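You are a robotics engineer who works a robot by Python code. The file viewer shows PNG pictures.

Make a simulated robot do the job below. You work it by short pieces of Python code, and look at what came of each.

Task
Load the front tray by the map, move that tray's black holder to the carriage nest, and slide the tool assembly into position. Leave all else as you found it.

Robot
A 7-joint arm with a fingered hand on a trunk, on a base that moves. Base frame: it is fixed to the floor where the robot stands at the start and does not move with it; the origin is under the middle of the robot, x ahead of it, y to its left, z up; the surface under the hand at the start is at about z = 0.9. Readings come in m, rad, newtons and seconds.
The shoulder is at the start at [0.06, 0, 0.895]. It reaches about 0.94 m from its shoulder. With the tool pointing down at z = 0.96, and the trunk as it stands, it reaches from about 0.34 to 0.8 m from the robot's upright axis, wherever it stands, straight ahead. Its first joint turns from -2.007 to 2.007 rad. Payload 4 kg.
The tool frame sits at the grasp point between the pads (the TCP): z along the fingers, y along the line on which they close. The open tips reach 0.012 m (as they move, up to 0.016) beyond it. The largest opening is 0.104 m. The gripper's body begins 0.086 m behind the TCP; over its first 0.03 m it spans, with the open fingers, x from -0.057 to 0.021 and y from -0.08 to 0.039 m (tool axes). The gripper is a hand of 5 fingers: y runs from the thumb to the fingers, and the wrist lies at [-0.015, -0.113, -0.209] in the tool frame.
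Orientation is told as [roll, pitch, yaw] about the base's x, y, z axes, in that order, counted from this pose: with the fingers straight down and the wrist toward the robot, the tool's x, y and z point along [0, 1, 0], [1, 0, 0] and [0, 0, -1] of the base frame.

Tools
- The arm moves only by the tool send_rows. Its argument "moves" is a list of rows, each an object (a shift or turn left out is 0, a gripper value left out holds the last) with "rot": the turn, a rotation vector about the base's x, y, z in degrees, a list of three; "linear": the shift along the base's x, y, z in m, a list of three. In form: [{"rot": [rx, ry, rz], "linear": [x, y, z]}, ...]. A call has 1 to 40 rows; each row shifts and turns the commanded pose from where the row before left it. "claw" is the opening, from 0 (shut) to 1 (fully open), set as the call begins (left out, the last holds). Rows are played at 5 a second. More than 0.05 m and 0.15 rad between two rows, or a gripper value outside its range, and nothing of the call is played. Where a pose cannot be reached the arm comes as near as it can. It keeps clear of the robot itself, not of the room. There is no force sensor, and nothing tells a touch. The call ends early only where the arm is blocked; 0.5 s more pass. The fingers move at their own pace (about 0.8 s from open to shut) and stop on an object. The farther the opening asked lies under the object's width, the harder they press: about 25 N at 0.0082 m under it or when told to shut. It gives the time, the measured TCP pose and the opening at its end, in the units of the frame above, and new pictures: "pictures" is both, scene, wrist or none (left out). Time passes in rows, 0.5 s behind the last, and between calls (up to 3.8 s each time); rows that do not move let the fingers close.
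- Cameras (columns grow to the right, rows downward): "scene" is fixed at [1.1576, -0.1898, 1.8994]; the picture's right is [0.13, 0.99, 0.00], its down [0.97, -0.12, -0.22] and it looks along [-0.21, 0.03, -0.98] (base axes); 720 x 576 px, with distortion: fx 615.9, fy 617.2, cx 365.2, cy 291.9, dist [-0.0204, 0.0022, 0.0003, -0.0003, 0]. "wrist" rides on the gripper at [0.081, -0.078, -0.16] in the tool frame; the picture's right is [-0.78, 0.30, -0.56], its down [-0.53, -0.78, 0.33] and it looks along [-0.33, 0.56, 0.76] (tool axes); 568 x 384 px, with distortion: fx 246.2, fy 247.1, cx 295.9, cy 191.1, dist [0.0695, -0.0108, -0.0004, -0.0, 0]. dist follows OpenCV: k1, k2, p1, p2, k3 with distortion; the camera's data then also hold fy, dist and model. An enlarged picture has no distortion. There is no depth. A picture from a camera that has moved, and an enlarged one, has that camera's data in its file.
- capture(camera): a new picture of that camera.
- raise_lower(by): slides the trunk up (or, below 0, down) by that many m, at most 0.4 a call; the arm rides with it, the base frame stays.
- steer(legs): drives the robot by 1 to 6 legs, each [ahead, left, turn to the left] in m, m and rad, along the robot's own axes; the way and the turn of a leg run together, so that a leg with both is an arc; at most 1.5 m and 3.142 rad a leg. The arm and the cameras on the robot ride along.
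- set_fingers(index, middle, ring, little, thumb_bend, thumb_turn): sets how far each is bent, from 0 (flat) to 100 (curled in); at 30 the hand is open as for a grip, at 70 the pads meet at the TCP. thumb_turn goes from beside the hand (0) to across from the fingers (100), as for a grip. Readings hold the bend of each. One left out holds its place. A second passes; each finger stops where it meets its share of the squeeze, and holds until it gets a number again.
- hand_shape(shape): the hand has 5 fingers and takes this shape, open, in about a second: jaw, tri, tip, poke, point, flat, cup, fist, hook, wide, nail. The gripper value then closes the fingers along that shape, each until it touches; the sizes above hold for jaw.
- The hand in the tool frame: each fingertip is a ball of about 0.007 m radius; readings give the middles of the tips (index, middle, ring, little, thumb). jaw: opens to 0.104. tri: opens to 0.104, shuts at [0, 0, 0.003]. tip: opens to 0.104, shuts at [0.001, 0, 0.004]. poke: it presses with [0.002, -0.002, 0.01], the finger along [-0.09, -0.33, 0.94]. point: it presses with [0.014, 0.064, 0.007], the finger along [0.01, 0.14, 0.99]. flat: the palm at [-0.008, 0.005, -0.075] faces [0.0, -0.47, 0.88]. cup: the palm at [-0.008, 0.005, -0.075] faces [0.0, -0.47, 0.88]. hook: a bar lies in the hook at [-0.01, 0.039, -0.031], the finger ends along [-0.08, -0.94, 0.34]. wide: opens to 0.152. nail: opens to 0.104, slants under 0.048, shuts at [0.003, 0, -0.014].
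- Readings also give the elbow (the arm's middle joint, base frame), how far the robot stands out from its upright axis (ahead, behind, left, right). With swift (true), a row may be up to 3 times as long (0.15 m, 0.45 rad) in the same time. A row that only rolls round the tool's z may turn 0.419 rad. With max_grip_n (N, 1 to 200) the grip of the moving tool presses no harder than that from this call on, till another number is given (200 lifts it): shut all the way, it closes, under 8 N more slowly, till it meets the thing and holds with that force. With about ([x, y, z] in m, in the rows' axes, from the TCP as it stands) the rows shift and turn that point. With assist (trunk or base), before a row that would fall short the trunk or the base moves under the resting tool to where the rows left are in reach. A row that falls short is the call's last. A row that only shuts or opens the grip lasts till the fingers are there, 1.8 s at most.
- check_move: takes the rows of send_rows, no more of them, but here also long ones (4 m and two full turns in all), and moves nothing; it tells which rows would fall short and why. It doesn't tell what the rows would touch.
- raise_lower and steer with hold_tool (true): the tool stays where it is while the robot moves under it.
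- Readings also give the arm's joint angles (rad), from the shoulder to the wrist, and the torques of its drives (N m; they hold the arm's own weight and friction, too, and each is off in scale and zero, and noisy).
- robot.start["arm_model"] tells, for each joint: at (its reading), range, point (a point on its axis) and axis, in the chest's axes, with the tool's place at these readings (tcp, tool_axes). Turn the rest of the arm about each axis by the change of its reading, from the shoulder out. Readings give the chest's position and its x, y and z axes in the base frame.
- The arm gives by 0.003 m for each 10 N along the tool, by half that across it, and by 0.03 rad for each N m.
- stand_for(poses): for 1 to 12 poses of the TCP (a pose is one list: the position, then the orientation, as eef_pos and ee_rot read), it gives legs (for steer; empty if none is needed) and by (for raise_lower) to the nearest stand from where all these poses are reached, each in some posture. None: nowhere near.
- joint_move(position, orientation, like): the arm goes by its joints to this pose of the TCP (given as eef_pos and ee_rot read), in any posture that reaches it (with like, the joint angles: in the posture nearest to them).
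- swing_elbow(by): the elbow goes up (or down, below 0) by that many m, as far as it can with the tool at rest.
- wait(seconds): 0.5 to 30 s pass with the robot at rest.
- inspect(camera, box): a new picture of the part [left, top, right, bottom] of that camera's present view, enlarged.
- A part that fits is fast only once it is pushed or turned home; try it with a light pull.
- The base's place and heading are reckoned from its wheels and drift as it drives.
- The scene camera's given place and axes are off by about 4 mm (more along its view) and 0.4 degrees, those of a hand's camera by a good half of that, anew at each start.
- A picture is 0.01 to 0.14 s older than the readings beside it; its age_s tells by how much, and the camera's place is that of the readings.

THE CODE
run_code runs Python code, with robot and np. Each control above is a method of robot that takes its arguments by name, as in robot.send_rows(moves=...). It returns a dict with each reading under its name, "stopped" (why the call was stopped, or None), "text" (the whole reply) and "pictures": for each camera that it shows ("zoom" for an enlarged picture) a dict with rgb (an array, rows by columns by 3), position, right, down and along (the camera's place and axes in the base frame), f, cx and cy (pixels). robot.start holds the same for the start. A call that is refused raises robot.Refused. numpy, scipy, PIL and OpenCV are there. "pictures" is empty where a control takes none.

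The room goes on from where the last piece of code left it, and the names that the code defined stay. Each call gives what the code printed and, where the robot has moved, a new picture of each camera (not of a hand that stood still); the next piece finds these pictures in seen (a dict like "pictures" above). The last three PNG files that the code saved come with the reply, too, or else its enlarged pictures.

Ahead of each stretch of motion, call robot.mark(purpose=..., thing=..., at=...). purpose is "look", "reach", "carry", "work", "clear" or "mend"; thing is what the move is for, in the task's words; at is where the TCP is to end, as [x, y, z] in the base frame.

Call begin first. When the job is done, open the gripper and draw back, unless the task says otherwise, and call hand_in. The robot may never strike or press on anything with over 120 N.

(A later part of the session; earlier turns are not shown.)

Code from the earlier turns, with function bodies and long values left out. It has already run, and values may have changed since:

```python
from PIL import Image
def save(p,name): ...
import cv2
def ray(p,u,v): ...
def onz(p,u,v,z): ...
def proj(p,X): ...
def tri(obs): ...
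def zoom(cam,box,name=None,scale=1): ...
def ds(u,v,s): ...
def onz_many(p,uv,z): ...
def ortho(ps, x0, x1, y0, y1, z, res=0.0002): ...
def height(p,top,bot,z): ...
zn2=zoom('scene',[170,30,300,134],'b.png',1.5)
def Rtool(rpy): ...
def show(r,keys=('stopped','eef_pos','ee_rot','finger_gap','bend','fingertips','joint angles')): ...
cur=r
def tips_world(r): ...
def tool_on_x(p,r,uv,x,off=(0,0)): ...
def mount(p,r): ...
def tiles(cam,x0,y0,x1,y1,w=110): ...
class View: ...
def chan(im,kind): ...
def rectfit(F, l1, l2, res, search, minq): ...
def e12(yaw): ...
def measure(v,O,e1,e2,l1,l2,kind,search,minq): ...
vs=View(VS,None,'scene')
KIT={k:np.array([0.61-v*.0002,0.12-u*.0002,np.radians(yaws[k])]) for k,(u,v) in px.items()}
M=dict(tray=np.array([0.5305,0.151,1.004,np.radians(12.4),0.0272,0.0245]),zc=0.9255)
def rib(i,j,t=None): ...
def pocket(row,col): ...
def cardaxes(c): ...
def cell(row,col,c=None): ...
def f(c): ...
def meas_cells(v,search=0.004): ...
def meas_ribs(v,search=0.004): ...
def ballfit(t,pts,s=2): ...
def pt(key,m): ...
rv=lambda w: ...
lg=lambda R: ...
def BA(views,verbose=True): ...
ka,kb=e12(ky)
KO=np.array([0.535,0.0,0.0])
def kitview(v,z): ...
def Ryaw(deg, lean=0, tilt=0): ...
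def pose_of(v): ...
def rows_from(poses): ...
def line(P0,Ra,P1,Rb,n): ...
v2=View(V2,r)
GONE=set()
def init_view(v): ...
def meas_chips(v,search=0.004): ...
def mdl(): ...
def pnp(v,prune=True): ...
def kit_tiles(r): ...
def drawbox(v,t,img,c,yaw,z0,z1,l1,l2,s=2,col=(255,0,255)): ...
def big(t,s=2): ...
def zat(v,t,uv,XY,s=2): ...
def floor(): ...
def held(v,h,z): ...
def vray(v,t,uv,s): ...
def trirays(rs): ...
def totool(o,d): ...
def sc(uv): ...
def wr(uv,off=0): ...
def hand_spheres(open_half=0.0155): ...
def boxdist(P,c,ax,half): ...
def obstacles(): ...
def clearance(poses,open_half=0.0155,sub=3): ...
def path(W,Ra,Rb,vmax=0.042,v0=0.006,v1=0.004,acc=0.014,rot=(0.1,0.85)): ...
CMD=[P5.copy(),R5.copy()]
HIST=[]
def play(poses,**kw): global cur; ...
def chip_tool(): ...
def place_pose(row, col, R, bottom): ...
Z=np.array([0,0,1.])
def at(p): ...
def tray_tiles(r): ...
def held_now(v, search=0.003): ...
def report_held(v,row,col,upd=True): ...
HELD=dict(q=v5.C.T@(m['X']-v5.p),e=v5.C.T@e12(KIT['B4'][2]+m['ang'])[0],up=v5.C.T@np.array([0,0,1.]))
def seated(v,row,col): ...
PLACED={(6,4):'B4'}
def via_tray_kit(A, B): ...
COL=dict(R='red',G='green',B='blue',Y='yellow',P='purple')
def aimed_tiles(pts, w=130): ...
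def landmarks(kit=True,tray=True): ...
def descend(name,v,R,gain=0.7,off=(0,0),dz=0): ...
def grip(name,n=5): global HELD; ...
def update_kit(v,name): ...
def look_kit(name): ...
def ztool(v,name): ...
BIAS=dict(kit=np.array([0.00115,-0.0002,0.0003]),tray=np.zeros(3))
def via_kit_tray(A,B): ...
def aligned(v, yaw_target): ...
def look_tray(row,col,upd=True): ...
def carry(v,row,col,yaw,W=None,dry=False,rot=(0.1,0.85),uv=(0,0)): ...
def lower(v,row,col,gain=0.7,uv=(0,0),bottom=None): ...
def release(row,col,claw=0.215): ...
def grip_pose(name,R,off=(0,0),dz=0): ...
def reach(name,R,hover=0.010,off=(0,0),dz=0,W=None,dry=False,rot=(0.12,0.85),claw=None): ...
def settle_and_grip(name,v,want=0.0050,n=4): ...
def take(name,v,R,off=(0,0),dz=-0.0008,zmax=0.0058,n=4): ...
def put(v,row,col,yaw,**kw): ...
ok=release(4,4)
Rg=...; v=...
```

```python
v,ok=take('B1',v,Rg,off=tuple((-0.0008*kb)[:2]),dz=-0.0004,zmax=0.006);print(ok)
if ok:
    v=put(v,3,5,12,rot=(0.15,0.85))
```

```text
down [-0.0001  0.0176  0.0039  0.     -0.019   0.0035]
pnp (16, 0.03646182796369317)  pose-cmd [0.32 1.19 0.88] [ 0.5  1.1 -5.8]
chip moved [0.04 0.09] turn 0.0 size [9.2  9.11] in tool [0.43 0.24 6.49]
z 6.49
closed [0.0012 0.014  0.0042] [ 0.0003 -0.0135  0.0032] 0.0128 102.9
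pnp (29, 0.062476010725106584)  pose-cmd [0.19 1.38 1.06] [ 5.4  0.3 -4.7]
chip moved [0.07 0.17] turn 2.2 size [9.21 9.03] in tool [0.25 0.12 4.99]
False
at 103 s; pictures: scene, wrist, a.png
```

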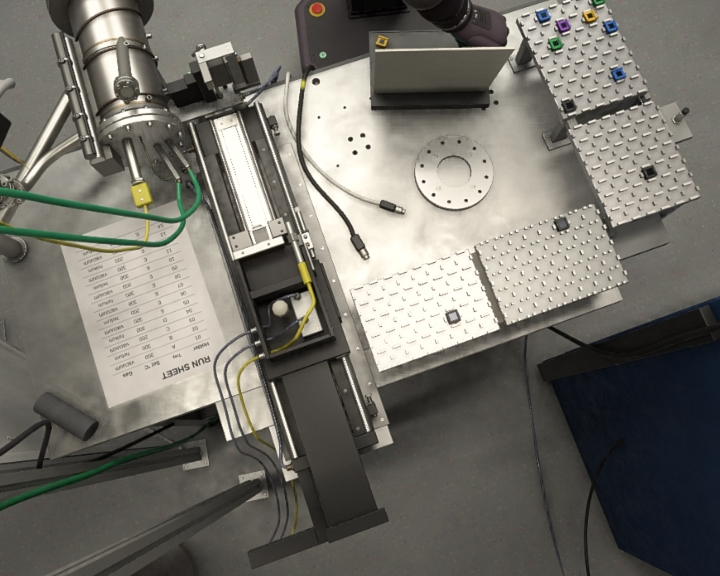

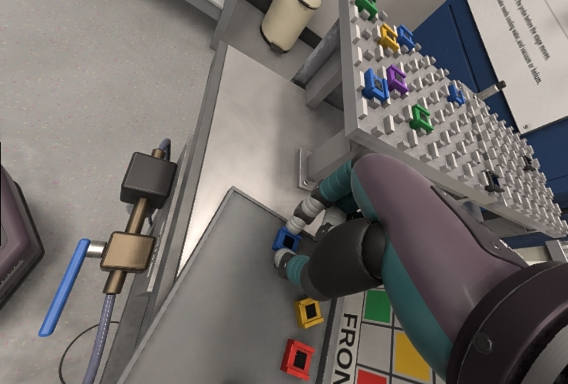

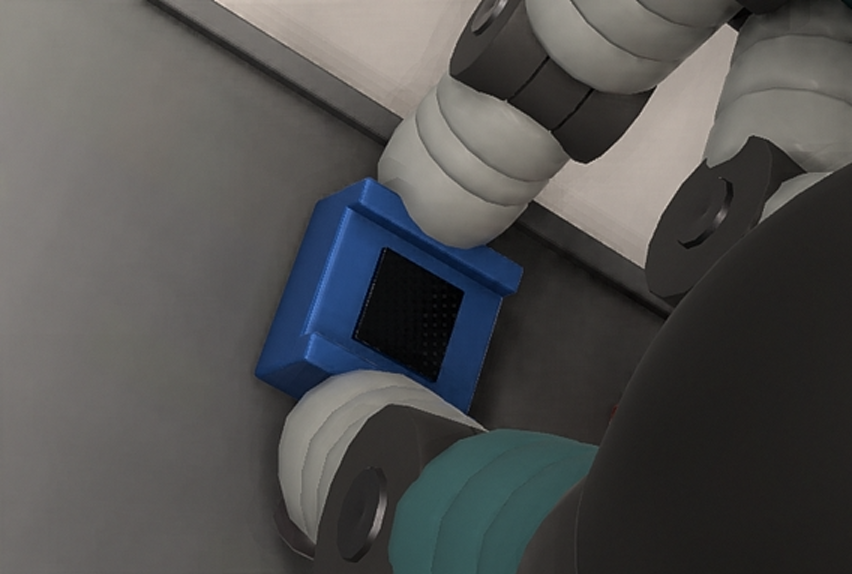

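```python
v=put(v,3,5,12,rot=(0.15,0.85))
```

```text
carry 15 {'card': 32.2, 'tray': 17.6, 'tray2': 96.8, 'table': 40.3, 'stop': 220.6} ends 21.9 33.5 every row is in reach
tips [0.0016 0.0037 0.0045] [-0.0011 -0.0061  0.0027] joints [-0.463, 0.38, -0.244, 1.178, 0.054, 0.942, 0.056]
pnp (36, 0.027012171910124533) 0 pose-cmd [0.18 0.62 0.25] [-1.4 -5.   0.8]
held chip not found
at 108 s; pictures: scene, wrist, a.png
```

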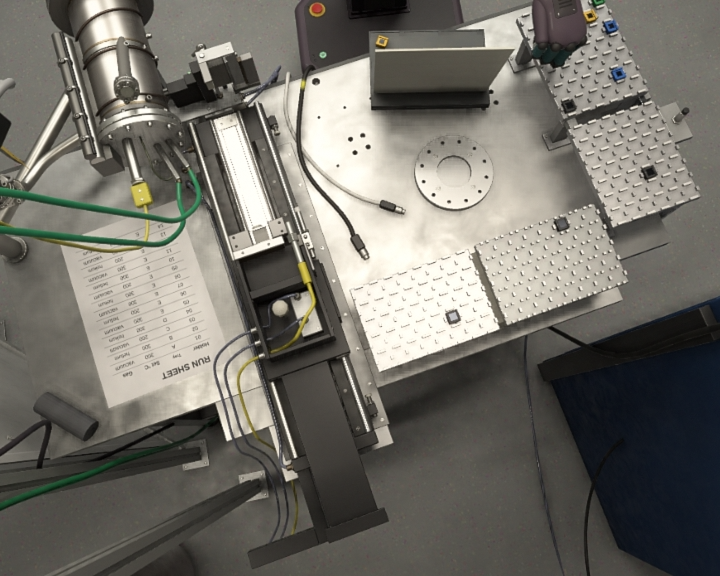

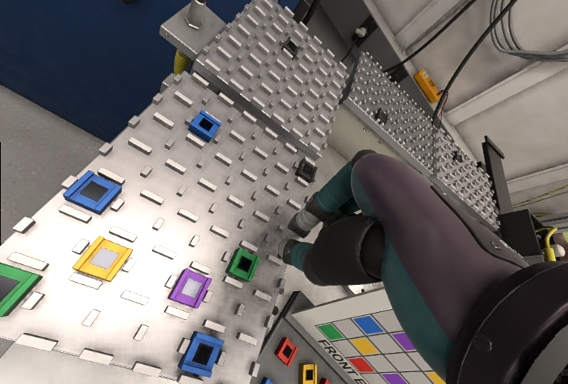

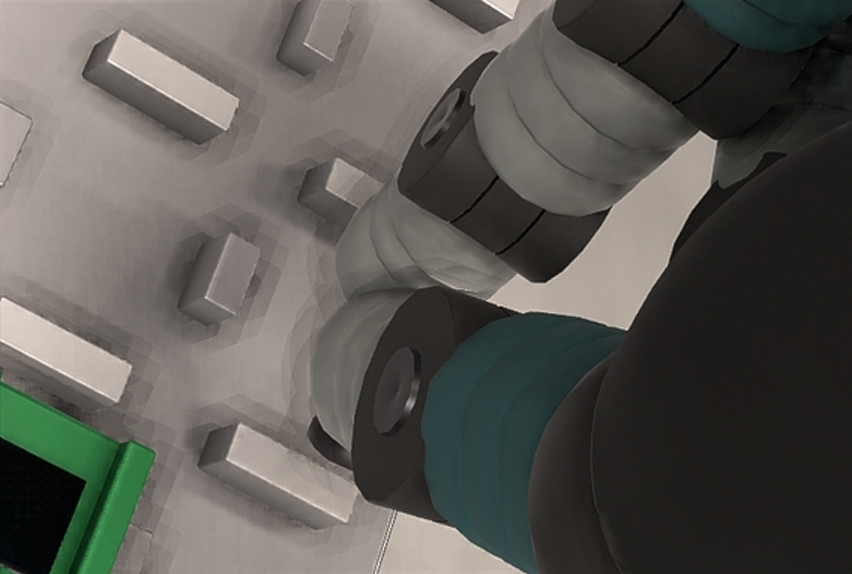

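```python
GONE.discard('B1')
v.t+=[zoom('wrist',[225,315,327,384],'a.png',1.5),zoom('wrist',[250,290,390,384])]
im=v.patch(np.r_[KO[:2],M['zc']],-ka,-kb,0.07,0.11,0.0002,False);Image.fromarray(im).save('b.png')
for h in HIST[-60:]:
    r=h['r'];t=np.array(r['fingertips'])
    if t[0,1]-t[4,1]<0.033: print(r['time_s'],r['finger_gap'],round((t[0,1]-t[4,1])*1e3,1),t[[0,4],2],r['bend'])
```

```text
12.6 0.0133 30.3 [0.0041 0.0032] [64.0, 99.0, 100.0, 100.0, 65.0, 100.0]
13.6 0.0133 30.3 [0.0041 0.0032] [64.0, 99.0, 100.0, 100.0, 65.0, 100.0]
19.9 0.01 16.5 [0.0024 0.0026] [69.0, 96.0, 98.0, 99.0, 67.0, 100.0]
22.9 0.0097 27.7 [0.0057 0.0028] [66.0, 95.0, 97.0, 98.0, 63.0, 100.0]
29.5 0.0158 29.1 [0.0044 0.0022] [64.0, 97.0, 99.0, 100.0, 65.0, 100.0]
32.6 0.0158 29.1 [0.0044 0.0022] [64.0, 98.0, 99.0, 100.0, 65.0, 100.0]
34.0 0.0158 29.1 [0.0044 0.0022] [64.0, 98.0, 99.0, 100.0, 65.0, 100.0]
41.0 0.0129 28.9 [0.0045 0.0033] [63.0, 97.0, 99.0, 100.0, 66.0, 100.0]
44.1 0.0128 29.8 [0.0047 0.003 ] [63.0, 98.0, 100.0, 100.0, 66.0, 100.0]
45.0 0.0129 29.8 [0.0047 0.003 ] [63.0, 98.0, 100.0, 100.0, 66.0, 100.0]
51.7 0.0099 29.0 [0.0055 0.0036] [64.0, 96.0, 98.0, 99.0, 66.0, 100.0]
54.5 0.0099 27.5 [0.0055 0.0036] [64.0, 97.0, 99.0, 100.0, 66.0, 100.0]
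55.2 0.0099 27.5 [0.0055 0.0036] [64.0, 97.0, 99.0, 100.0, 66.0, 100.0]
61.7 0.0151 29.5 [0.0042 0.0035] [65.0, 94.0, 96.0, 97.0, 64.0, 100.0]
65.3 0.0115 28.8 [0.0039 0.0039] [64.0, 98.0, 100.0, 100.0, 65.0, 100.0]
66.2 0.0114 28.8 [0.0039 0.0039] [64.0, 98.0, 100.0, 100.0, 66.0, 100.0]
73.9 0.0118 25.5 [0.0038 0.0028] [66.0, 94.0, 96.0, 97.0, 65.0, 100.0]
80.0 0.0135 28.9 [0.0043 0.003 ] [64.0, 94.0, 96.0, 98.0, 65.0, 100.0]
81.0 0.0136 29.1 [0.0037 0.003 ] [63.0, 98.0, 100.0, 100.0, 64.0, 100.0]
84.4 0.0136 29.1 [0.0042 0.003 ] [64.0, 98.0, 100.0, 100.0, 64.0, 100.0]
85.4 0.0136 29.1 [0.0042 0.003 ] [64.0, 98.0, 100.0, 100.0, 64.0, 100.0]
92.6 0.0174 28.7 [0.0035 0.0033] [64.0, 97.0, 99.0, 100.0, 64.0, 100.0]
95.4 0.0144 29.8 [0.0036 0.0035] [63.0, 98.0, 100.0, 100.0, 65.0, 100.0]
96.5 0.0143 29.8 [0.0036 0.0035] [63.0, 98.0, 100.0, 100.0, 65.0, 100.0]
102.9 0.0128 27.5 [0.0042 0.0032] [64.0, 95.0, 97.0, 98.0, 65.0, 100.0]
106.2 0.0001 9.8 [0.0045 0.0027] [68.0, 98.0, 100.0, 100.0, 70.0, 100.0]
at 110 s; pictures: a.png, b.png
```

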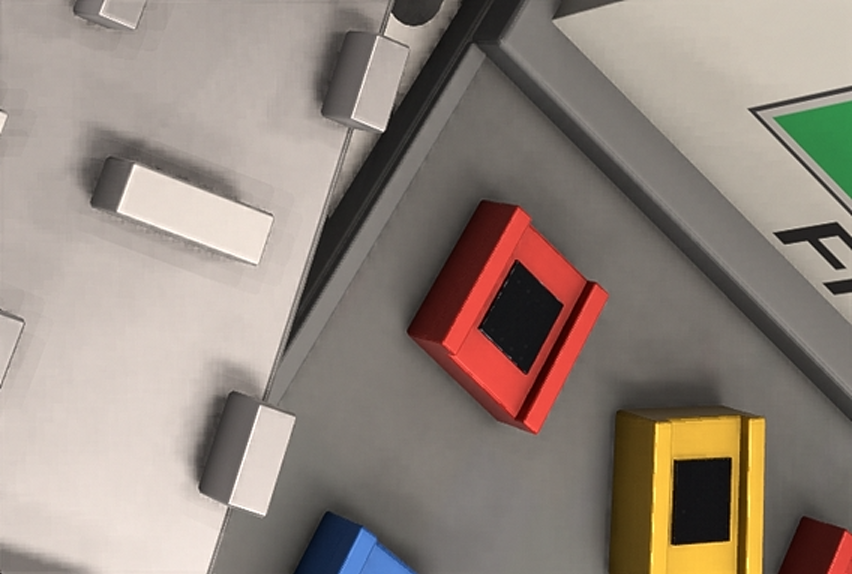

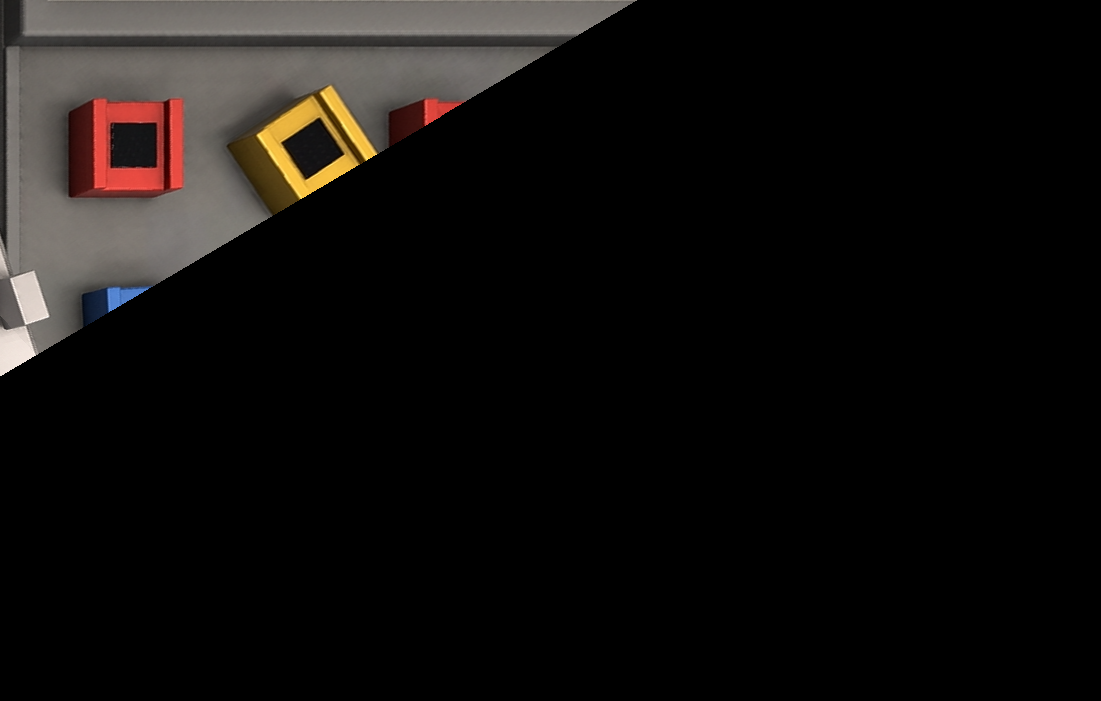

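```python
KIT['B1'][:2]=(KO+0.0034*ka+0.0795*kb)[:2];KIT['B1'][2]=np.radians(-6)
Rg=Ryaw(83.9,0,-1)
G=grip_pose('B1',Rg)+0.012*Z-BIAS['kit']
ps=path(via_tray_kit(CMD[0],G),CMD[1],Rg,rot=(0.15,0.85));print(len(ps),clearance(ps[2:-2],0.019),robot.check_move(moves=rows_from(ps))['text'][:22])
robot.mark(purpose='mend',thing='blue holder left behind in the kit',at=at(G-0.012*Z))
r=play(ps,claw=0.215);print(np.array(r['fingertips'])[[0,4]],r['joint angles'])
v=look_kit('B1')
```

```text
15 {'card': 32.3, 'tray': 22.9, 'tray2': 107.7, 'table': 38.3, 'stop': 211.1} every row is in reach

[[ 0.0001  0.0184  0.004 ]
 [ 0.0004 -0.0186  0.0029]] [0.003, 0.436, -0.115, 1.342, 0.724, 1.415, -1.703]
pnp (34, 0.01952706597441944) {('rib', 7, 1): np.float64(0.32)} pose-cmd [ 1.22  0.35 -0.53] [ 2.5  1.9 -4.3]
chip moved [0.59 0.61] turn 2.8 size [9.2  9.09] in tool [ 0.51  0.28 17.18]
at 116 s; pictures: scene, wrist, a.png
```

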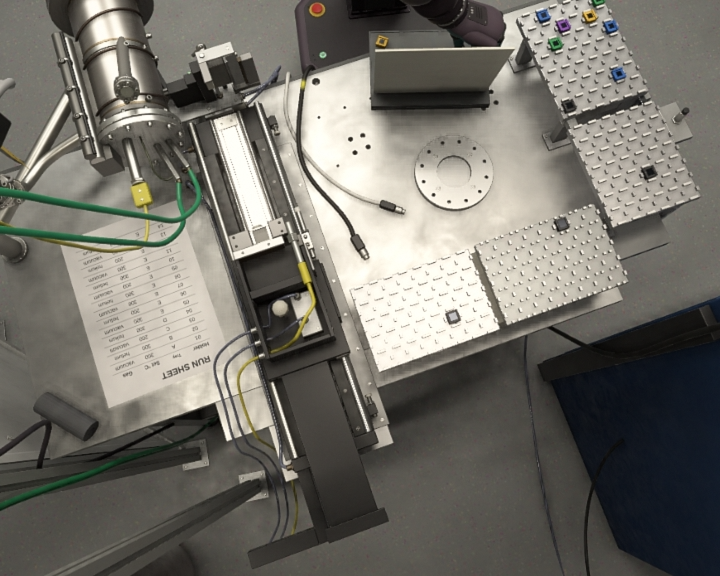

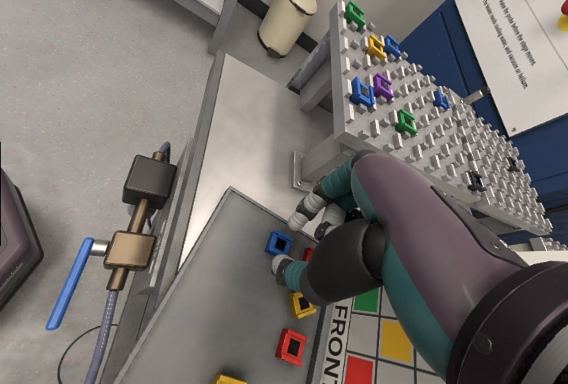

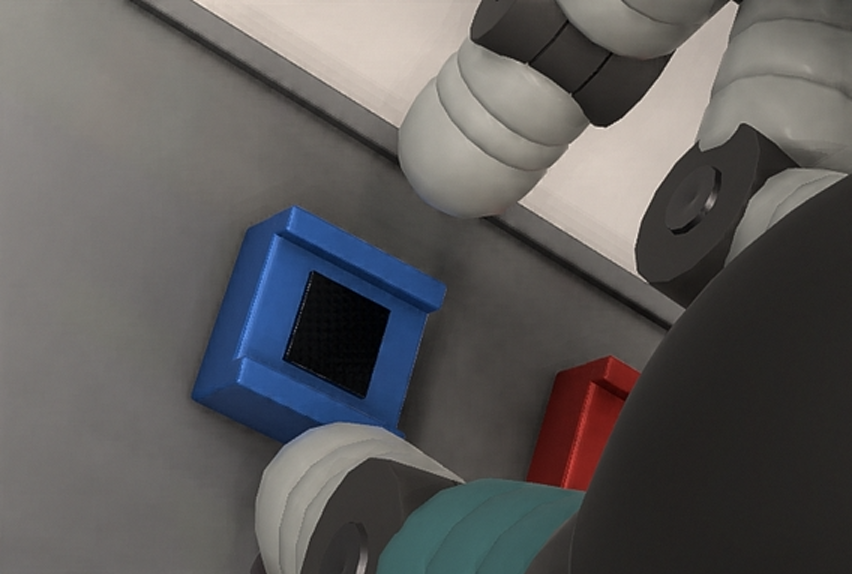

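```python
GRIP=dict(claw=0.155,n=4)
def grip(name,n=None):
    global HELD
    r=play([tuple(CMD)]*3,claw=GRIP['claw'],max_grip_n=GRIP['n']);t=np.array(r['fingertips']);print('closed',t[0],t[4],'dist %.1f'%((t[0,1]-t[4,1])*1e3),r['finger_gap'],r['bend'],r['time_s'])
    v=look_kit(name);m=v.m;GONE.add(name)
    if m: HELD=dict(q=v.C.T@(m['X']-v.p),e=v.C.T@e12(KIT[name][2]+m['ang'])[0],up=v.C.T@Z,name=name)
    return v
Rg=Ryaw(86.5,0,-1)
v,ok=take('B1',v,Rg,off=tuple((-0.0005*kb)[:2]),dz=-0.0013,zmax=0.0053);print(ok)
```

```text
down [ 0.0001  0.0184  0.004   0.0004 -0.0186  0.0029]
pnp (26, 0.02204921346419475) {('rib', 1, 2): np.float64(0.32)} pose-cmd [0.19 0.91 0.52] [ 1.6  2.1 -6. ]
chip moved [ 0.01 -0.06] turn -0.0 size [9.22 9.13] in tool [-0.87 -0.45  4.88]
z 4.89
closed [-0.0012  0.0142  0.002 ] [-0.0002 -0.0151  0.0034] dist 29.3 0.0187 [64.0, 98.0, 99.0, 100.0, 63.0, 100.0] 117.5
pnp (25, 0.02126206359344649) {('rib', 1, 2): np.float64(0.33)} pose-cmd [-0.02  1.07  0.02] [ 0.5  2.7 -5.9]
chip moved [-0.08  0.63] turn 0.2 size [9.21 9.03] in tool [-0.99  0.11  4.39]
True
at 118 s; pictures: scene, wrist, a.png
```

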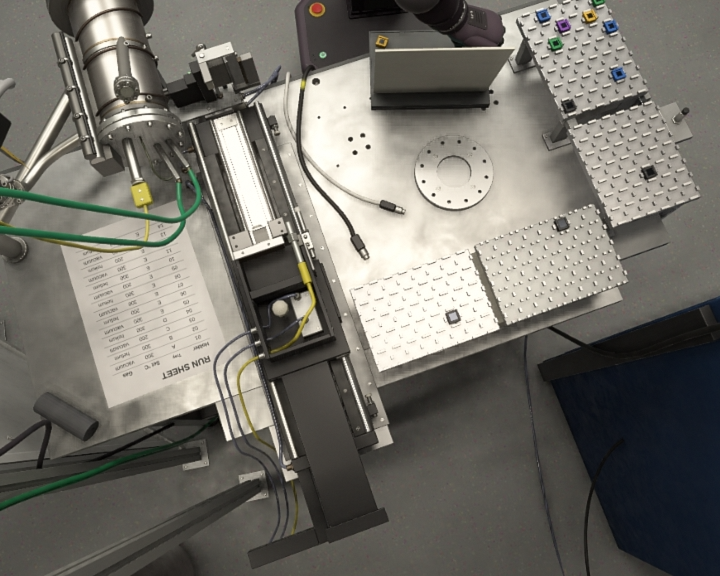

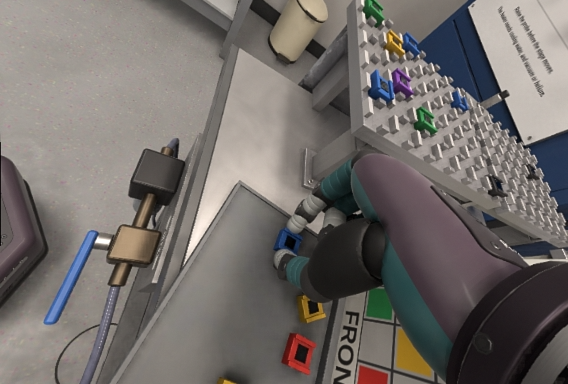

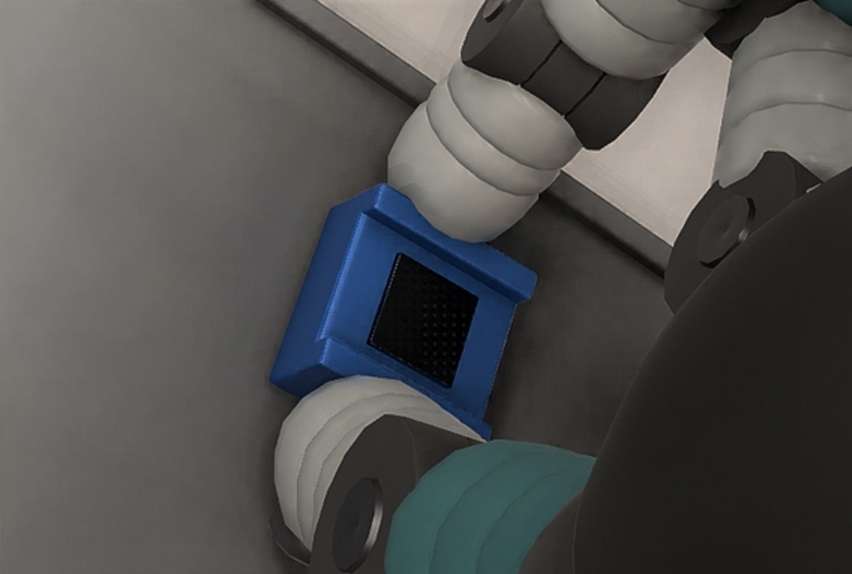

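```python
v=put(v,3,5,12,rot=(0.15,0.85))
```

```text
carry 16 {'card': 33.6, 'tray': 22.1, 'tray2': 95.6, 'table': 37.3, 'stop': 210.7} ends 24.3 34.8 every row is in reach
tips [-0.0012  0.0142  0.002 ] [-0.0002 -0.0151  0.0034] joints [-0.487, 0.372, -0.271, 1.204, 0.066, 0.909, 0.047]
pnp (36, 0.02549543824930522) 0 pose-cmd [-0.03  1.05 -0.92] [-1.9 -4.8 -3.9]
held: du -0.54 dv 0.47 bottom 8.08 yaw 0.1 | slip -0.05 -0.20 size 9.16 9.09
aimed bottom 4.71
pnp (34, 0.02645782947521365) 0 pose-cmd [ 0.32  1.07 -0.71] [-1.8 -4.3 -2.5]
held: du 0.19 dv 0.10 bottom 4.92 yaw 0.1 | slip -0.01 -0.00 size 9.16 9.10
at 122 s; pictures: scene, wrist, a.png
```

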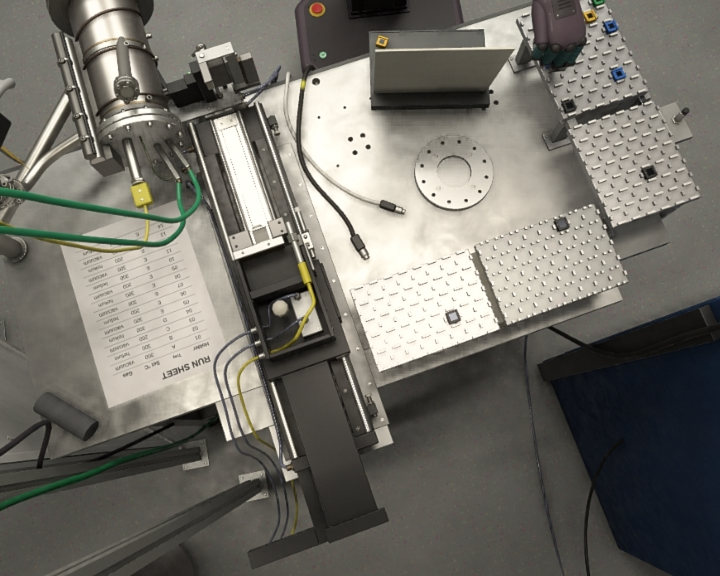

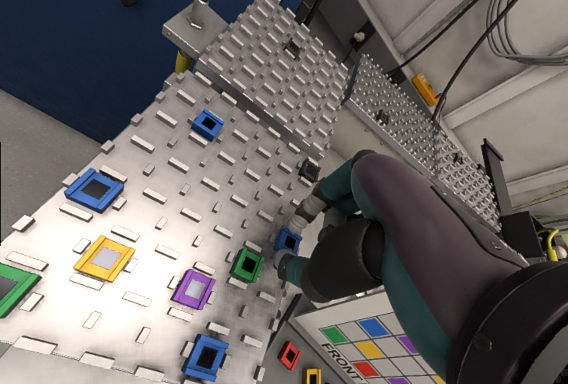

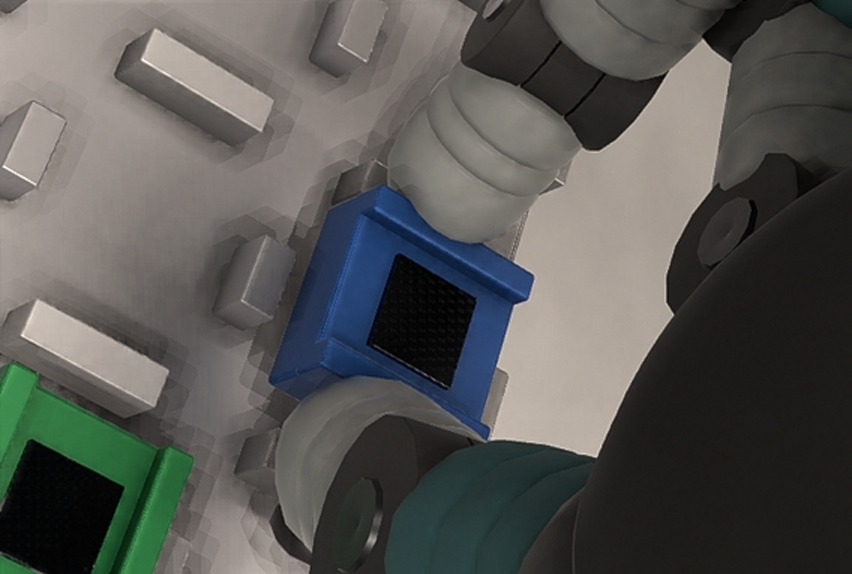

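```python
ok=release(3,5);print(ok)
def vz(v,t,uv,s,z):
    o,d=vray(v,t,uv,s);return o+d*(z-o[2])/d[2]
for z in (1.0,1.05,1.1,1.15):
    print(z,vz(vs,zn2,(667,187),1.5,z),vz(vs,zn2,(503,101),1.5,z),vz(vs,zn2,(683,232),1.5,z))
for z in (0.9,0.95,1.0): print('foot',z,vz(vs,zn2,(746,432),1.5,z),vz(vs,zn2,(599,600),1.5,z))
Image.fromarray(cv2.resize(v2.r['pictures']['wrist']['rgb'].astype(np.uint8)[0:200,380:568],None,fx=4,fy=4,interpolation=cv2.INTER_CUBIC)).save('a.png')
```

```text
released: tips [-0.0003  0.0164  0.003 ] [-0.0003 -0.0166  0.0035] (35, 0.03011731397887476) seat [-0.4   0.67 -0.19  9.16  9.22]
False
1.0 [ 0.5448 -0.3038  1.    ] [ 0.5215 -0.3346  1.    ] [ 0.5551 -0.3015  1.    ]
1.05 [ 0.5788 -0.2974  1.05  ] [ 0.5568 -0.3264  1.05  ] [ 0.5885 -0.2952  1.05  ]
1.1 [ 0.6128 -0.2909  1.1   ] [ 0.5921 -0.3183  1.1   ] [ 0.622  -0.2889  1.1   ]
1.15 [ 0.6468 -0.2845  1.15  ] [ 0.6273 -0.3101  1.15  ] [ 0.6554 -0.2826  1.15  ]
foot 0.9 [ 0.5385 -0.3049  0.9   ] [ 0.5743 -0.3401  0.9   ]
foot 0.95 [ 0.5694 -0.299   0.95  ] [ 0.6034 -0.3325  0.95  ]
foot 1.0 [ 0.6003 -0.2932  1.    ] [ 0.6325 -0.3249  1.    ]
at 123 s; pictures: scene, wrist, b.png, a.png
```

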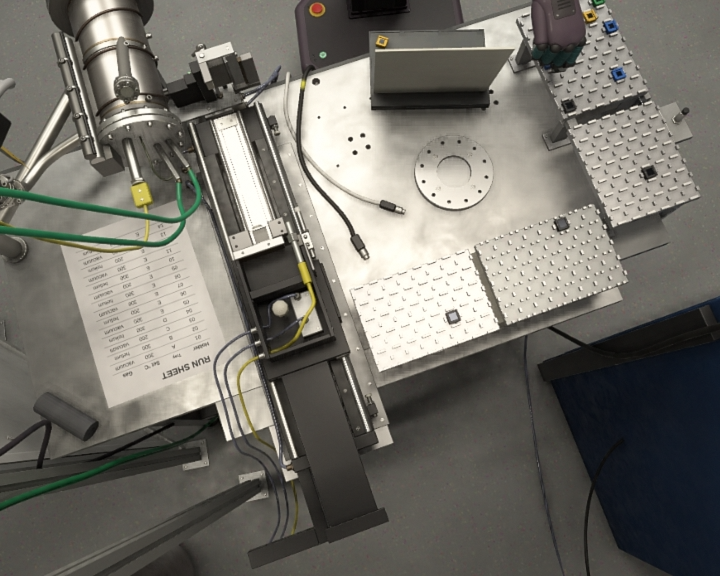

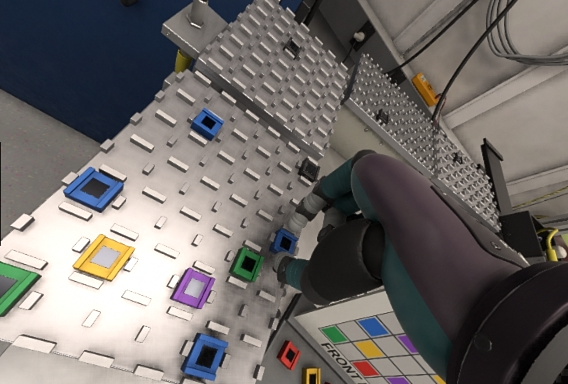

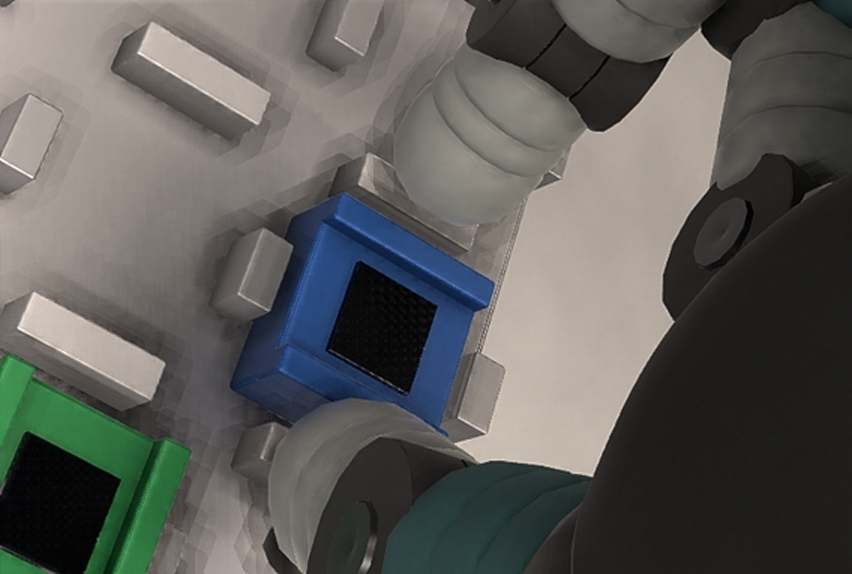

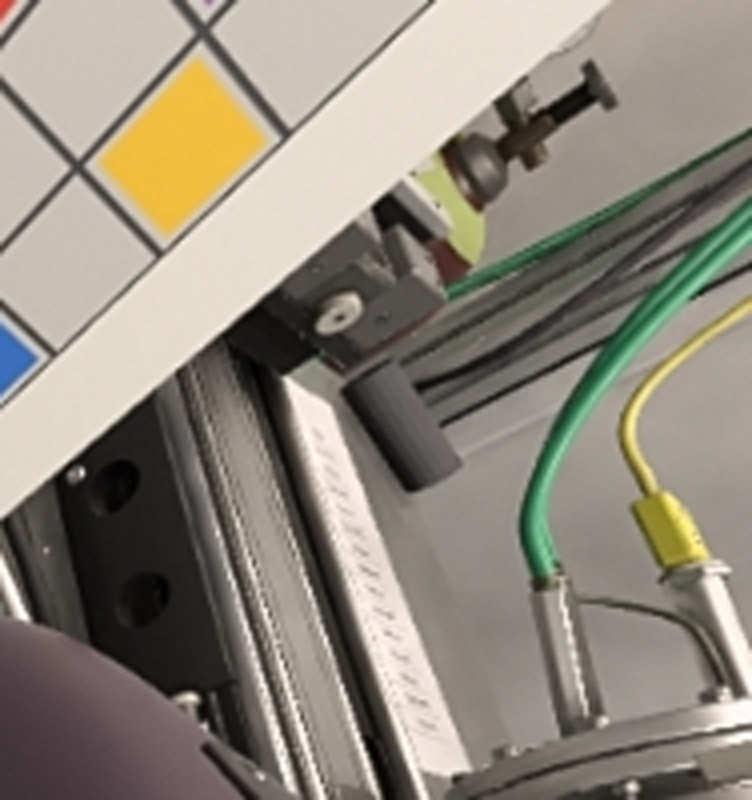

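```python
_ob=obstacles
def obstacles():
    O=_ob();a,b=e12(M['tray'][3]);O['stop']=(np.array([0.60,-0.375,1.0]),[a,b,Z],np.array([0.07,0.085,0.115]));return O
Rg=Ryaw(83.9,0,0.5);offG=tuple((-0.0018*kb)[:2])
v=reach('P2',Rg,off=offG,claw=0.22,rot=(0.2,0.88))
im=v.patch(np.r_[KO[:2],M['zc']],-ka,-kb,0.07,0.11,0.0002,False);Image.fromarray(im).save('b.png')
```

```text
reach P2 17 {'card': 30.6, 'tray': 35.2, 'tray2': 103.0, 'table': 34.9, 'stop': 60.6} end 22.3 every row is in reach
tips [0.0004 0.0177 0.003 ] [-0.0003 -0.0189  0.0024] joints [0.188, 0.51, -0.326, 1.255, 0.75, 1.656, -1.986]
pnp (7, 0.05752239416458222) {('chip', 'Y3'): np.float64(0.68)} pose-cmd [ 0.4  -0.58  0.02] [ 2.9 -4.6 -9.5]
chip moved [-0.03  0.07] turn -0.2 size [9.18 9.07] in tool [ 0.53  2.89 15.7 ]
at 126 s; pictures: scene, wrist, a.png, b.png
```

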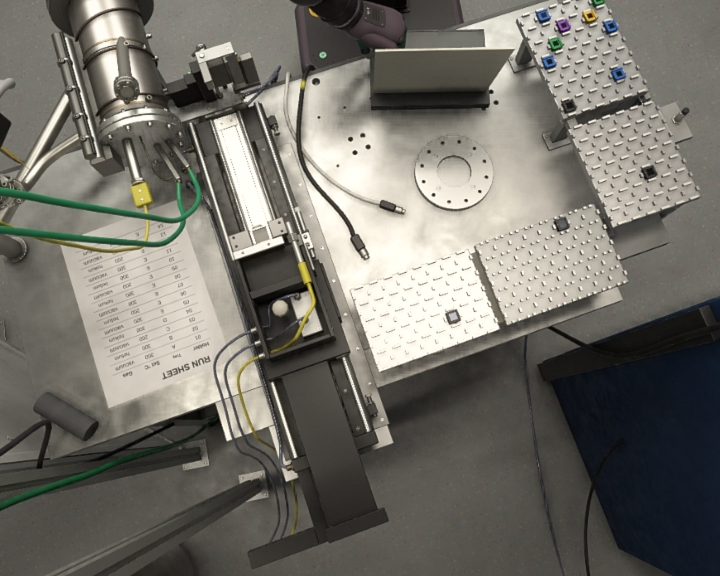

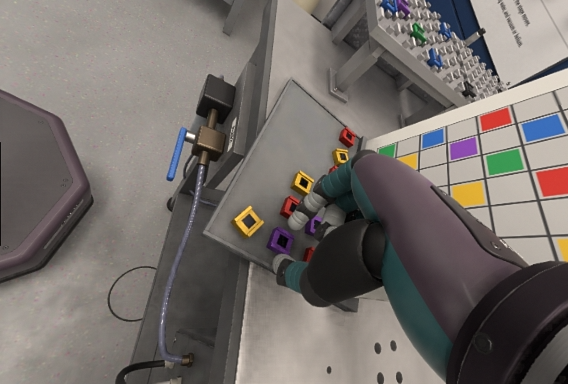

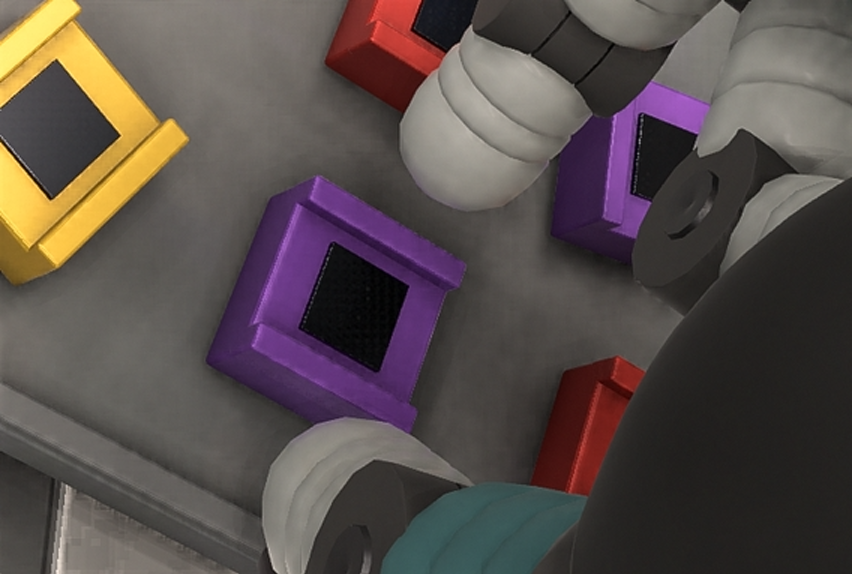

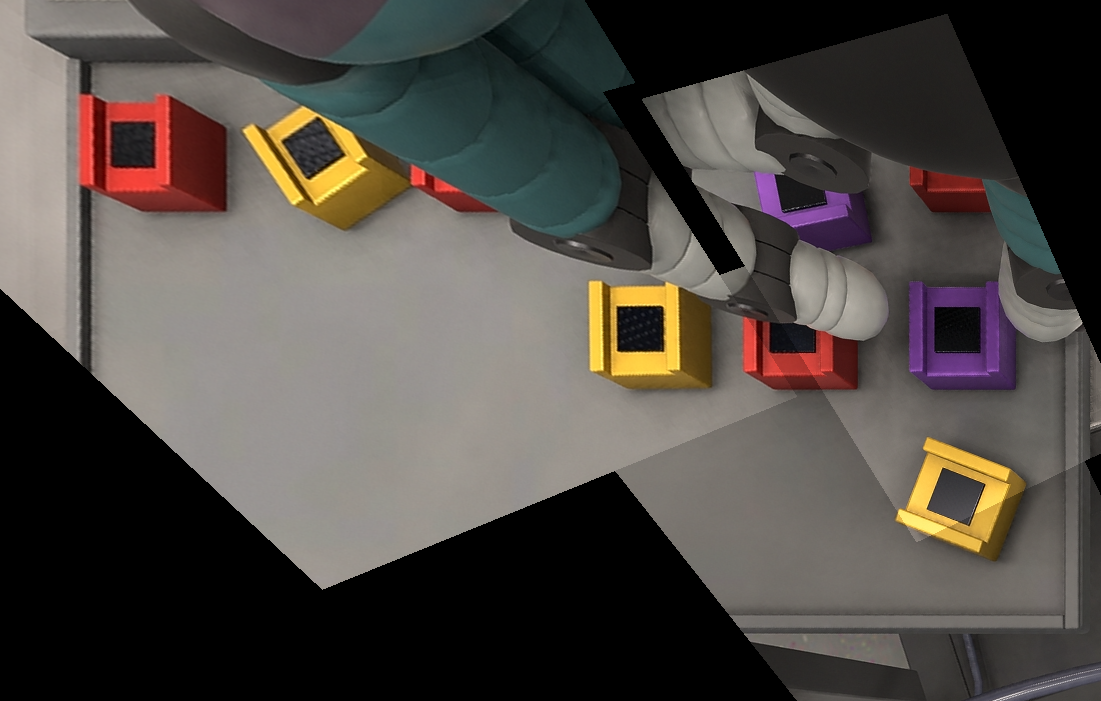

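```python
h=KIT['Y3'];m=measure(v,np.r_[h[:2],M['zc']],*e12(h[2]),0.009,0.009,'unsat',0.004,3);KIT['Y3'][:2]=m['X'][:2];KIT['Y3'][2]+=m['ang']
v,ok=take('P2',v,Rg,off=tuple((-0.0013*kb)[:2]),dz=-0.001,zmax=0.0057);print(ok)
if ok: v=put(v,3,1,12,rot=(0.15,0.85))
```

```text
down [-0.0002  0.0187  0.0027 -0.0003 -0.0189  0.0024]
pnp (7, 0.04598814658259876)  pose-cmd [ 0.42 -0.1   1.41] [  1.3  -4.4 -10.1]
chip moved [ 0.03 -0.02] turn 0.1 size [9.21 9.08] in tool [0.19 1.05 5.86]
z 5.87
closed [0.0012 0.0157 0.0033] [-0.0001 -0.0151  0.002 ] dist 30.8 0.0201 [65.0, 98.0, 99.0, 100.0, 64.0, 100.0] 129.2
pnp (6, 0.047794361415068806)  pose-cmd [0.64 0.37 0.9 ] [ 0.1 -3.6 -9.3]
chip moved [-0.37  0.21] turn 1.5 size [9.22 9.03] in tool [0.75 0.78 4.28]
True
carry 17 {'card': 32.2, 'tray': 28.9, 'tray2': 96.4, 'table': 38.8, 'stop': 65.9} ends 22.2 130.9 every row is in reach
tips [0.0012 0.0157 0.0033] [-0.0001 -0.0151  0.002 ] joints [-0.691, 0.443, -0.312, 1.1, -0.031, 0.995, 0.274]
pnp (18, 0.07184921469723173) 1 pose-cmd [-0.76 -0.71 -0.22] [-0.5 -4.2 -4.6]
held: du -2.26 dv -0.43 bottom 8.78 yaw 0.1 | slip -0.72 -0.85 size 9.13 9.13
aimed bottom 4.82
pnp (17, 0.03211118839634126) 0 pose-cmd [-0.5   0.01 -0.15] [-0.2 -4.7 -2.8]
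held: du -0.27 dv 0.52 bottom 4.89 yaw 0.1 | slip 0.00 0.01 size 9.13 9.13
at 134 s; pictures: scene, wrist, a.png
```

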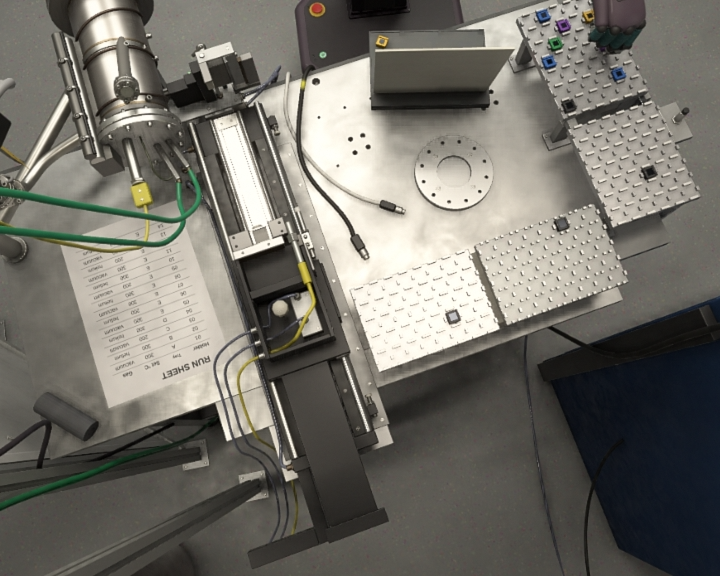

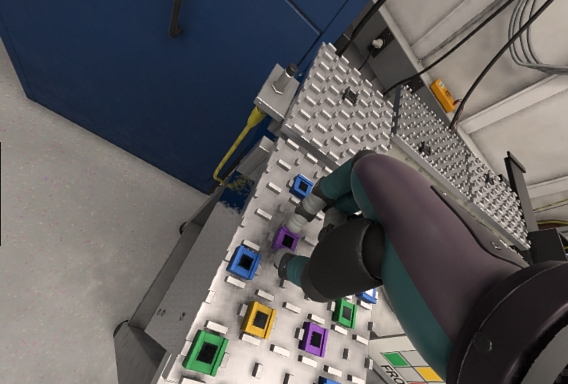

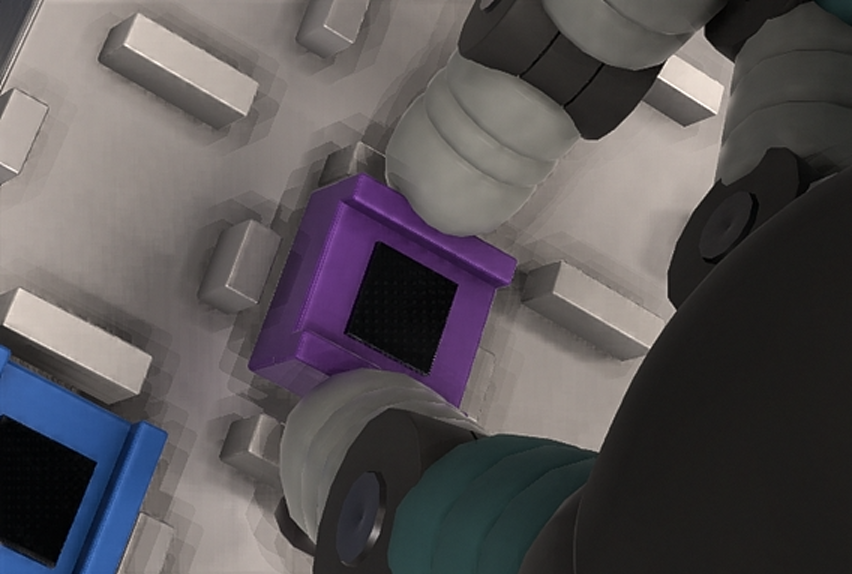

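```python
def release(row,col,claw=0.22):
    robot.mark(purpose='clear',thing=COL[HELD['name'][0]]+' holder in the front tray',at=at(CMD[0]))
    r=play([tuple(CMD)]*2,claw=claw);t=np.array(r['fingertips'])
    v=View(aimed_tiles(landmarks(False,True),150),cur);HIST[-1]['v']=v;init_view(v);meas_ribs(v,0.0035);q=pnp(v)
    s=seated(v,row,col);print('released: tips',t[0],t[4],q,'seat',s);PLACED[(row,col)]=HELD['name']
    Image.fromarray(big(v.t[-1],1.5)).save('b.png')
    return s is not None and abs(s[0])<3.1 and abs(s[1])<1.7 and abs(s[2])<10 and abs(s[3]-9.15)<0.2 and abs(s[4]-9.15)<0.2 and t[0,1]-t[4,1]>0.0325
ok=release(3,1);print(ok)
BIAS['kit']=np.array([0.0004,0.0002,0.0002])
if ok:
    Rg=Ryaw(83.9,0,-1);offG=tuple((-0.0028*kb)[:2])
    v=reach('R4',Rg,off=offG,rot=(0.2,0.88))
    for k in ('R4','Y3'): print(k,(KIT[k][:2]-KO[:2])@ka[:2],(KIT[k][:2]-KO[:2])@kb[:2])
```

```text
released: tips [0.0009 0.0166 0.0034] [ 0.0009 -0.0156  0.0027] (16, 0.06434179869549561) seat [0.36 0.07 0.59 9.11 9.19]
False
at 135 s; pictures: scene, wrist, b.png
```

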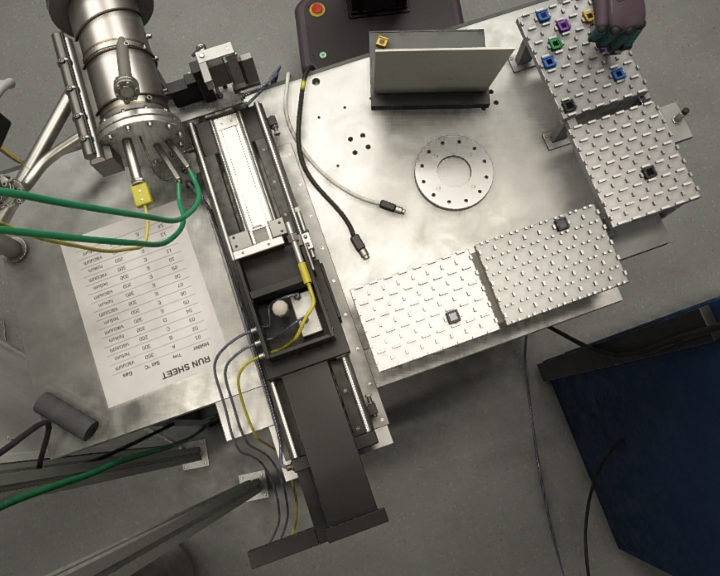

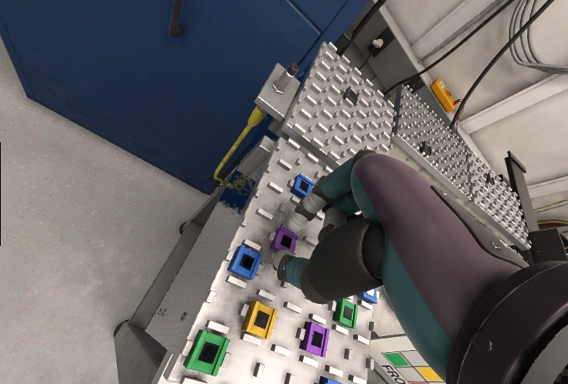

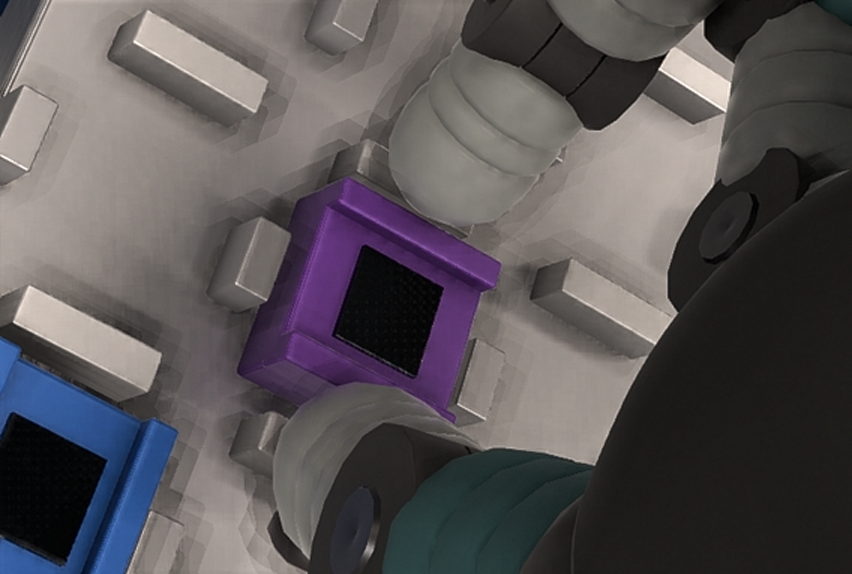

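```python
Rg=Ryaw(83.9,0,-1);offG=tuple((-0.0028*kb)[:2])
v=reach('R4',Rg,off=offG,rot=(0.2,0.88),claw=0.225)
for k in ('R4','Y3'): print(k,(KIT[k][:2]-KO[:2])@ka[:2],(KIT[k][:2]-KO[:2])@kb[:2])
```

```text
reach R4 17 {'card': 31.0, 'tray': 35.1, 'tray2': 101.6, 'table': 35.6, 'stop': 83.2} end 22.4 every row is in reach
tips [-0.0005  0.019   0.0039] [-0.0002 -0.0188  0.0033] joints [0.133, 0.49, -0.321, 1.29, 0.777, 1.625, -1.948]
pnp (8, 0.038368356689442856)  pose-cmd [0.35 0.55 0.05] [ 2.7  0.7 -6.8]
chip moved [0.04 1.66] turn -0.6 size [9.17 9.16] in tool [ 0.09  3.86 15.63]
R4 0.004133872451062732 -0.04847454752749241
Y3 0.00430131654027327 -0.017996292266558363
at 139 s; pictures: scene, wrist, a.png
```

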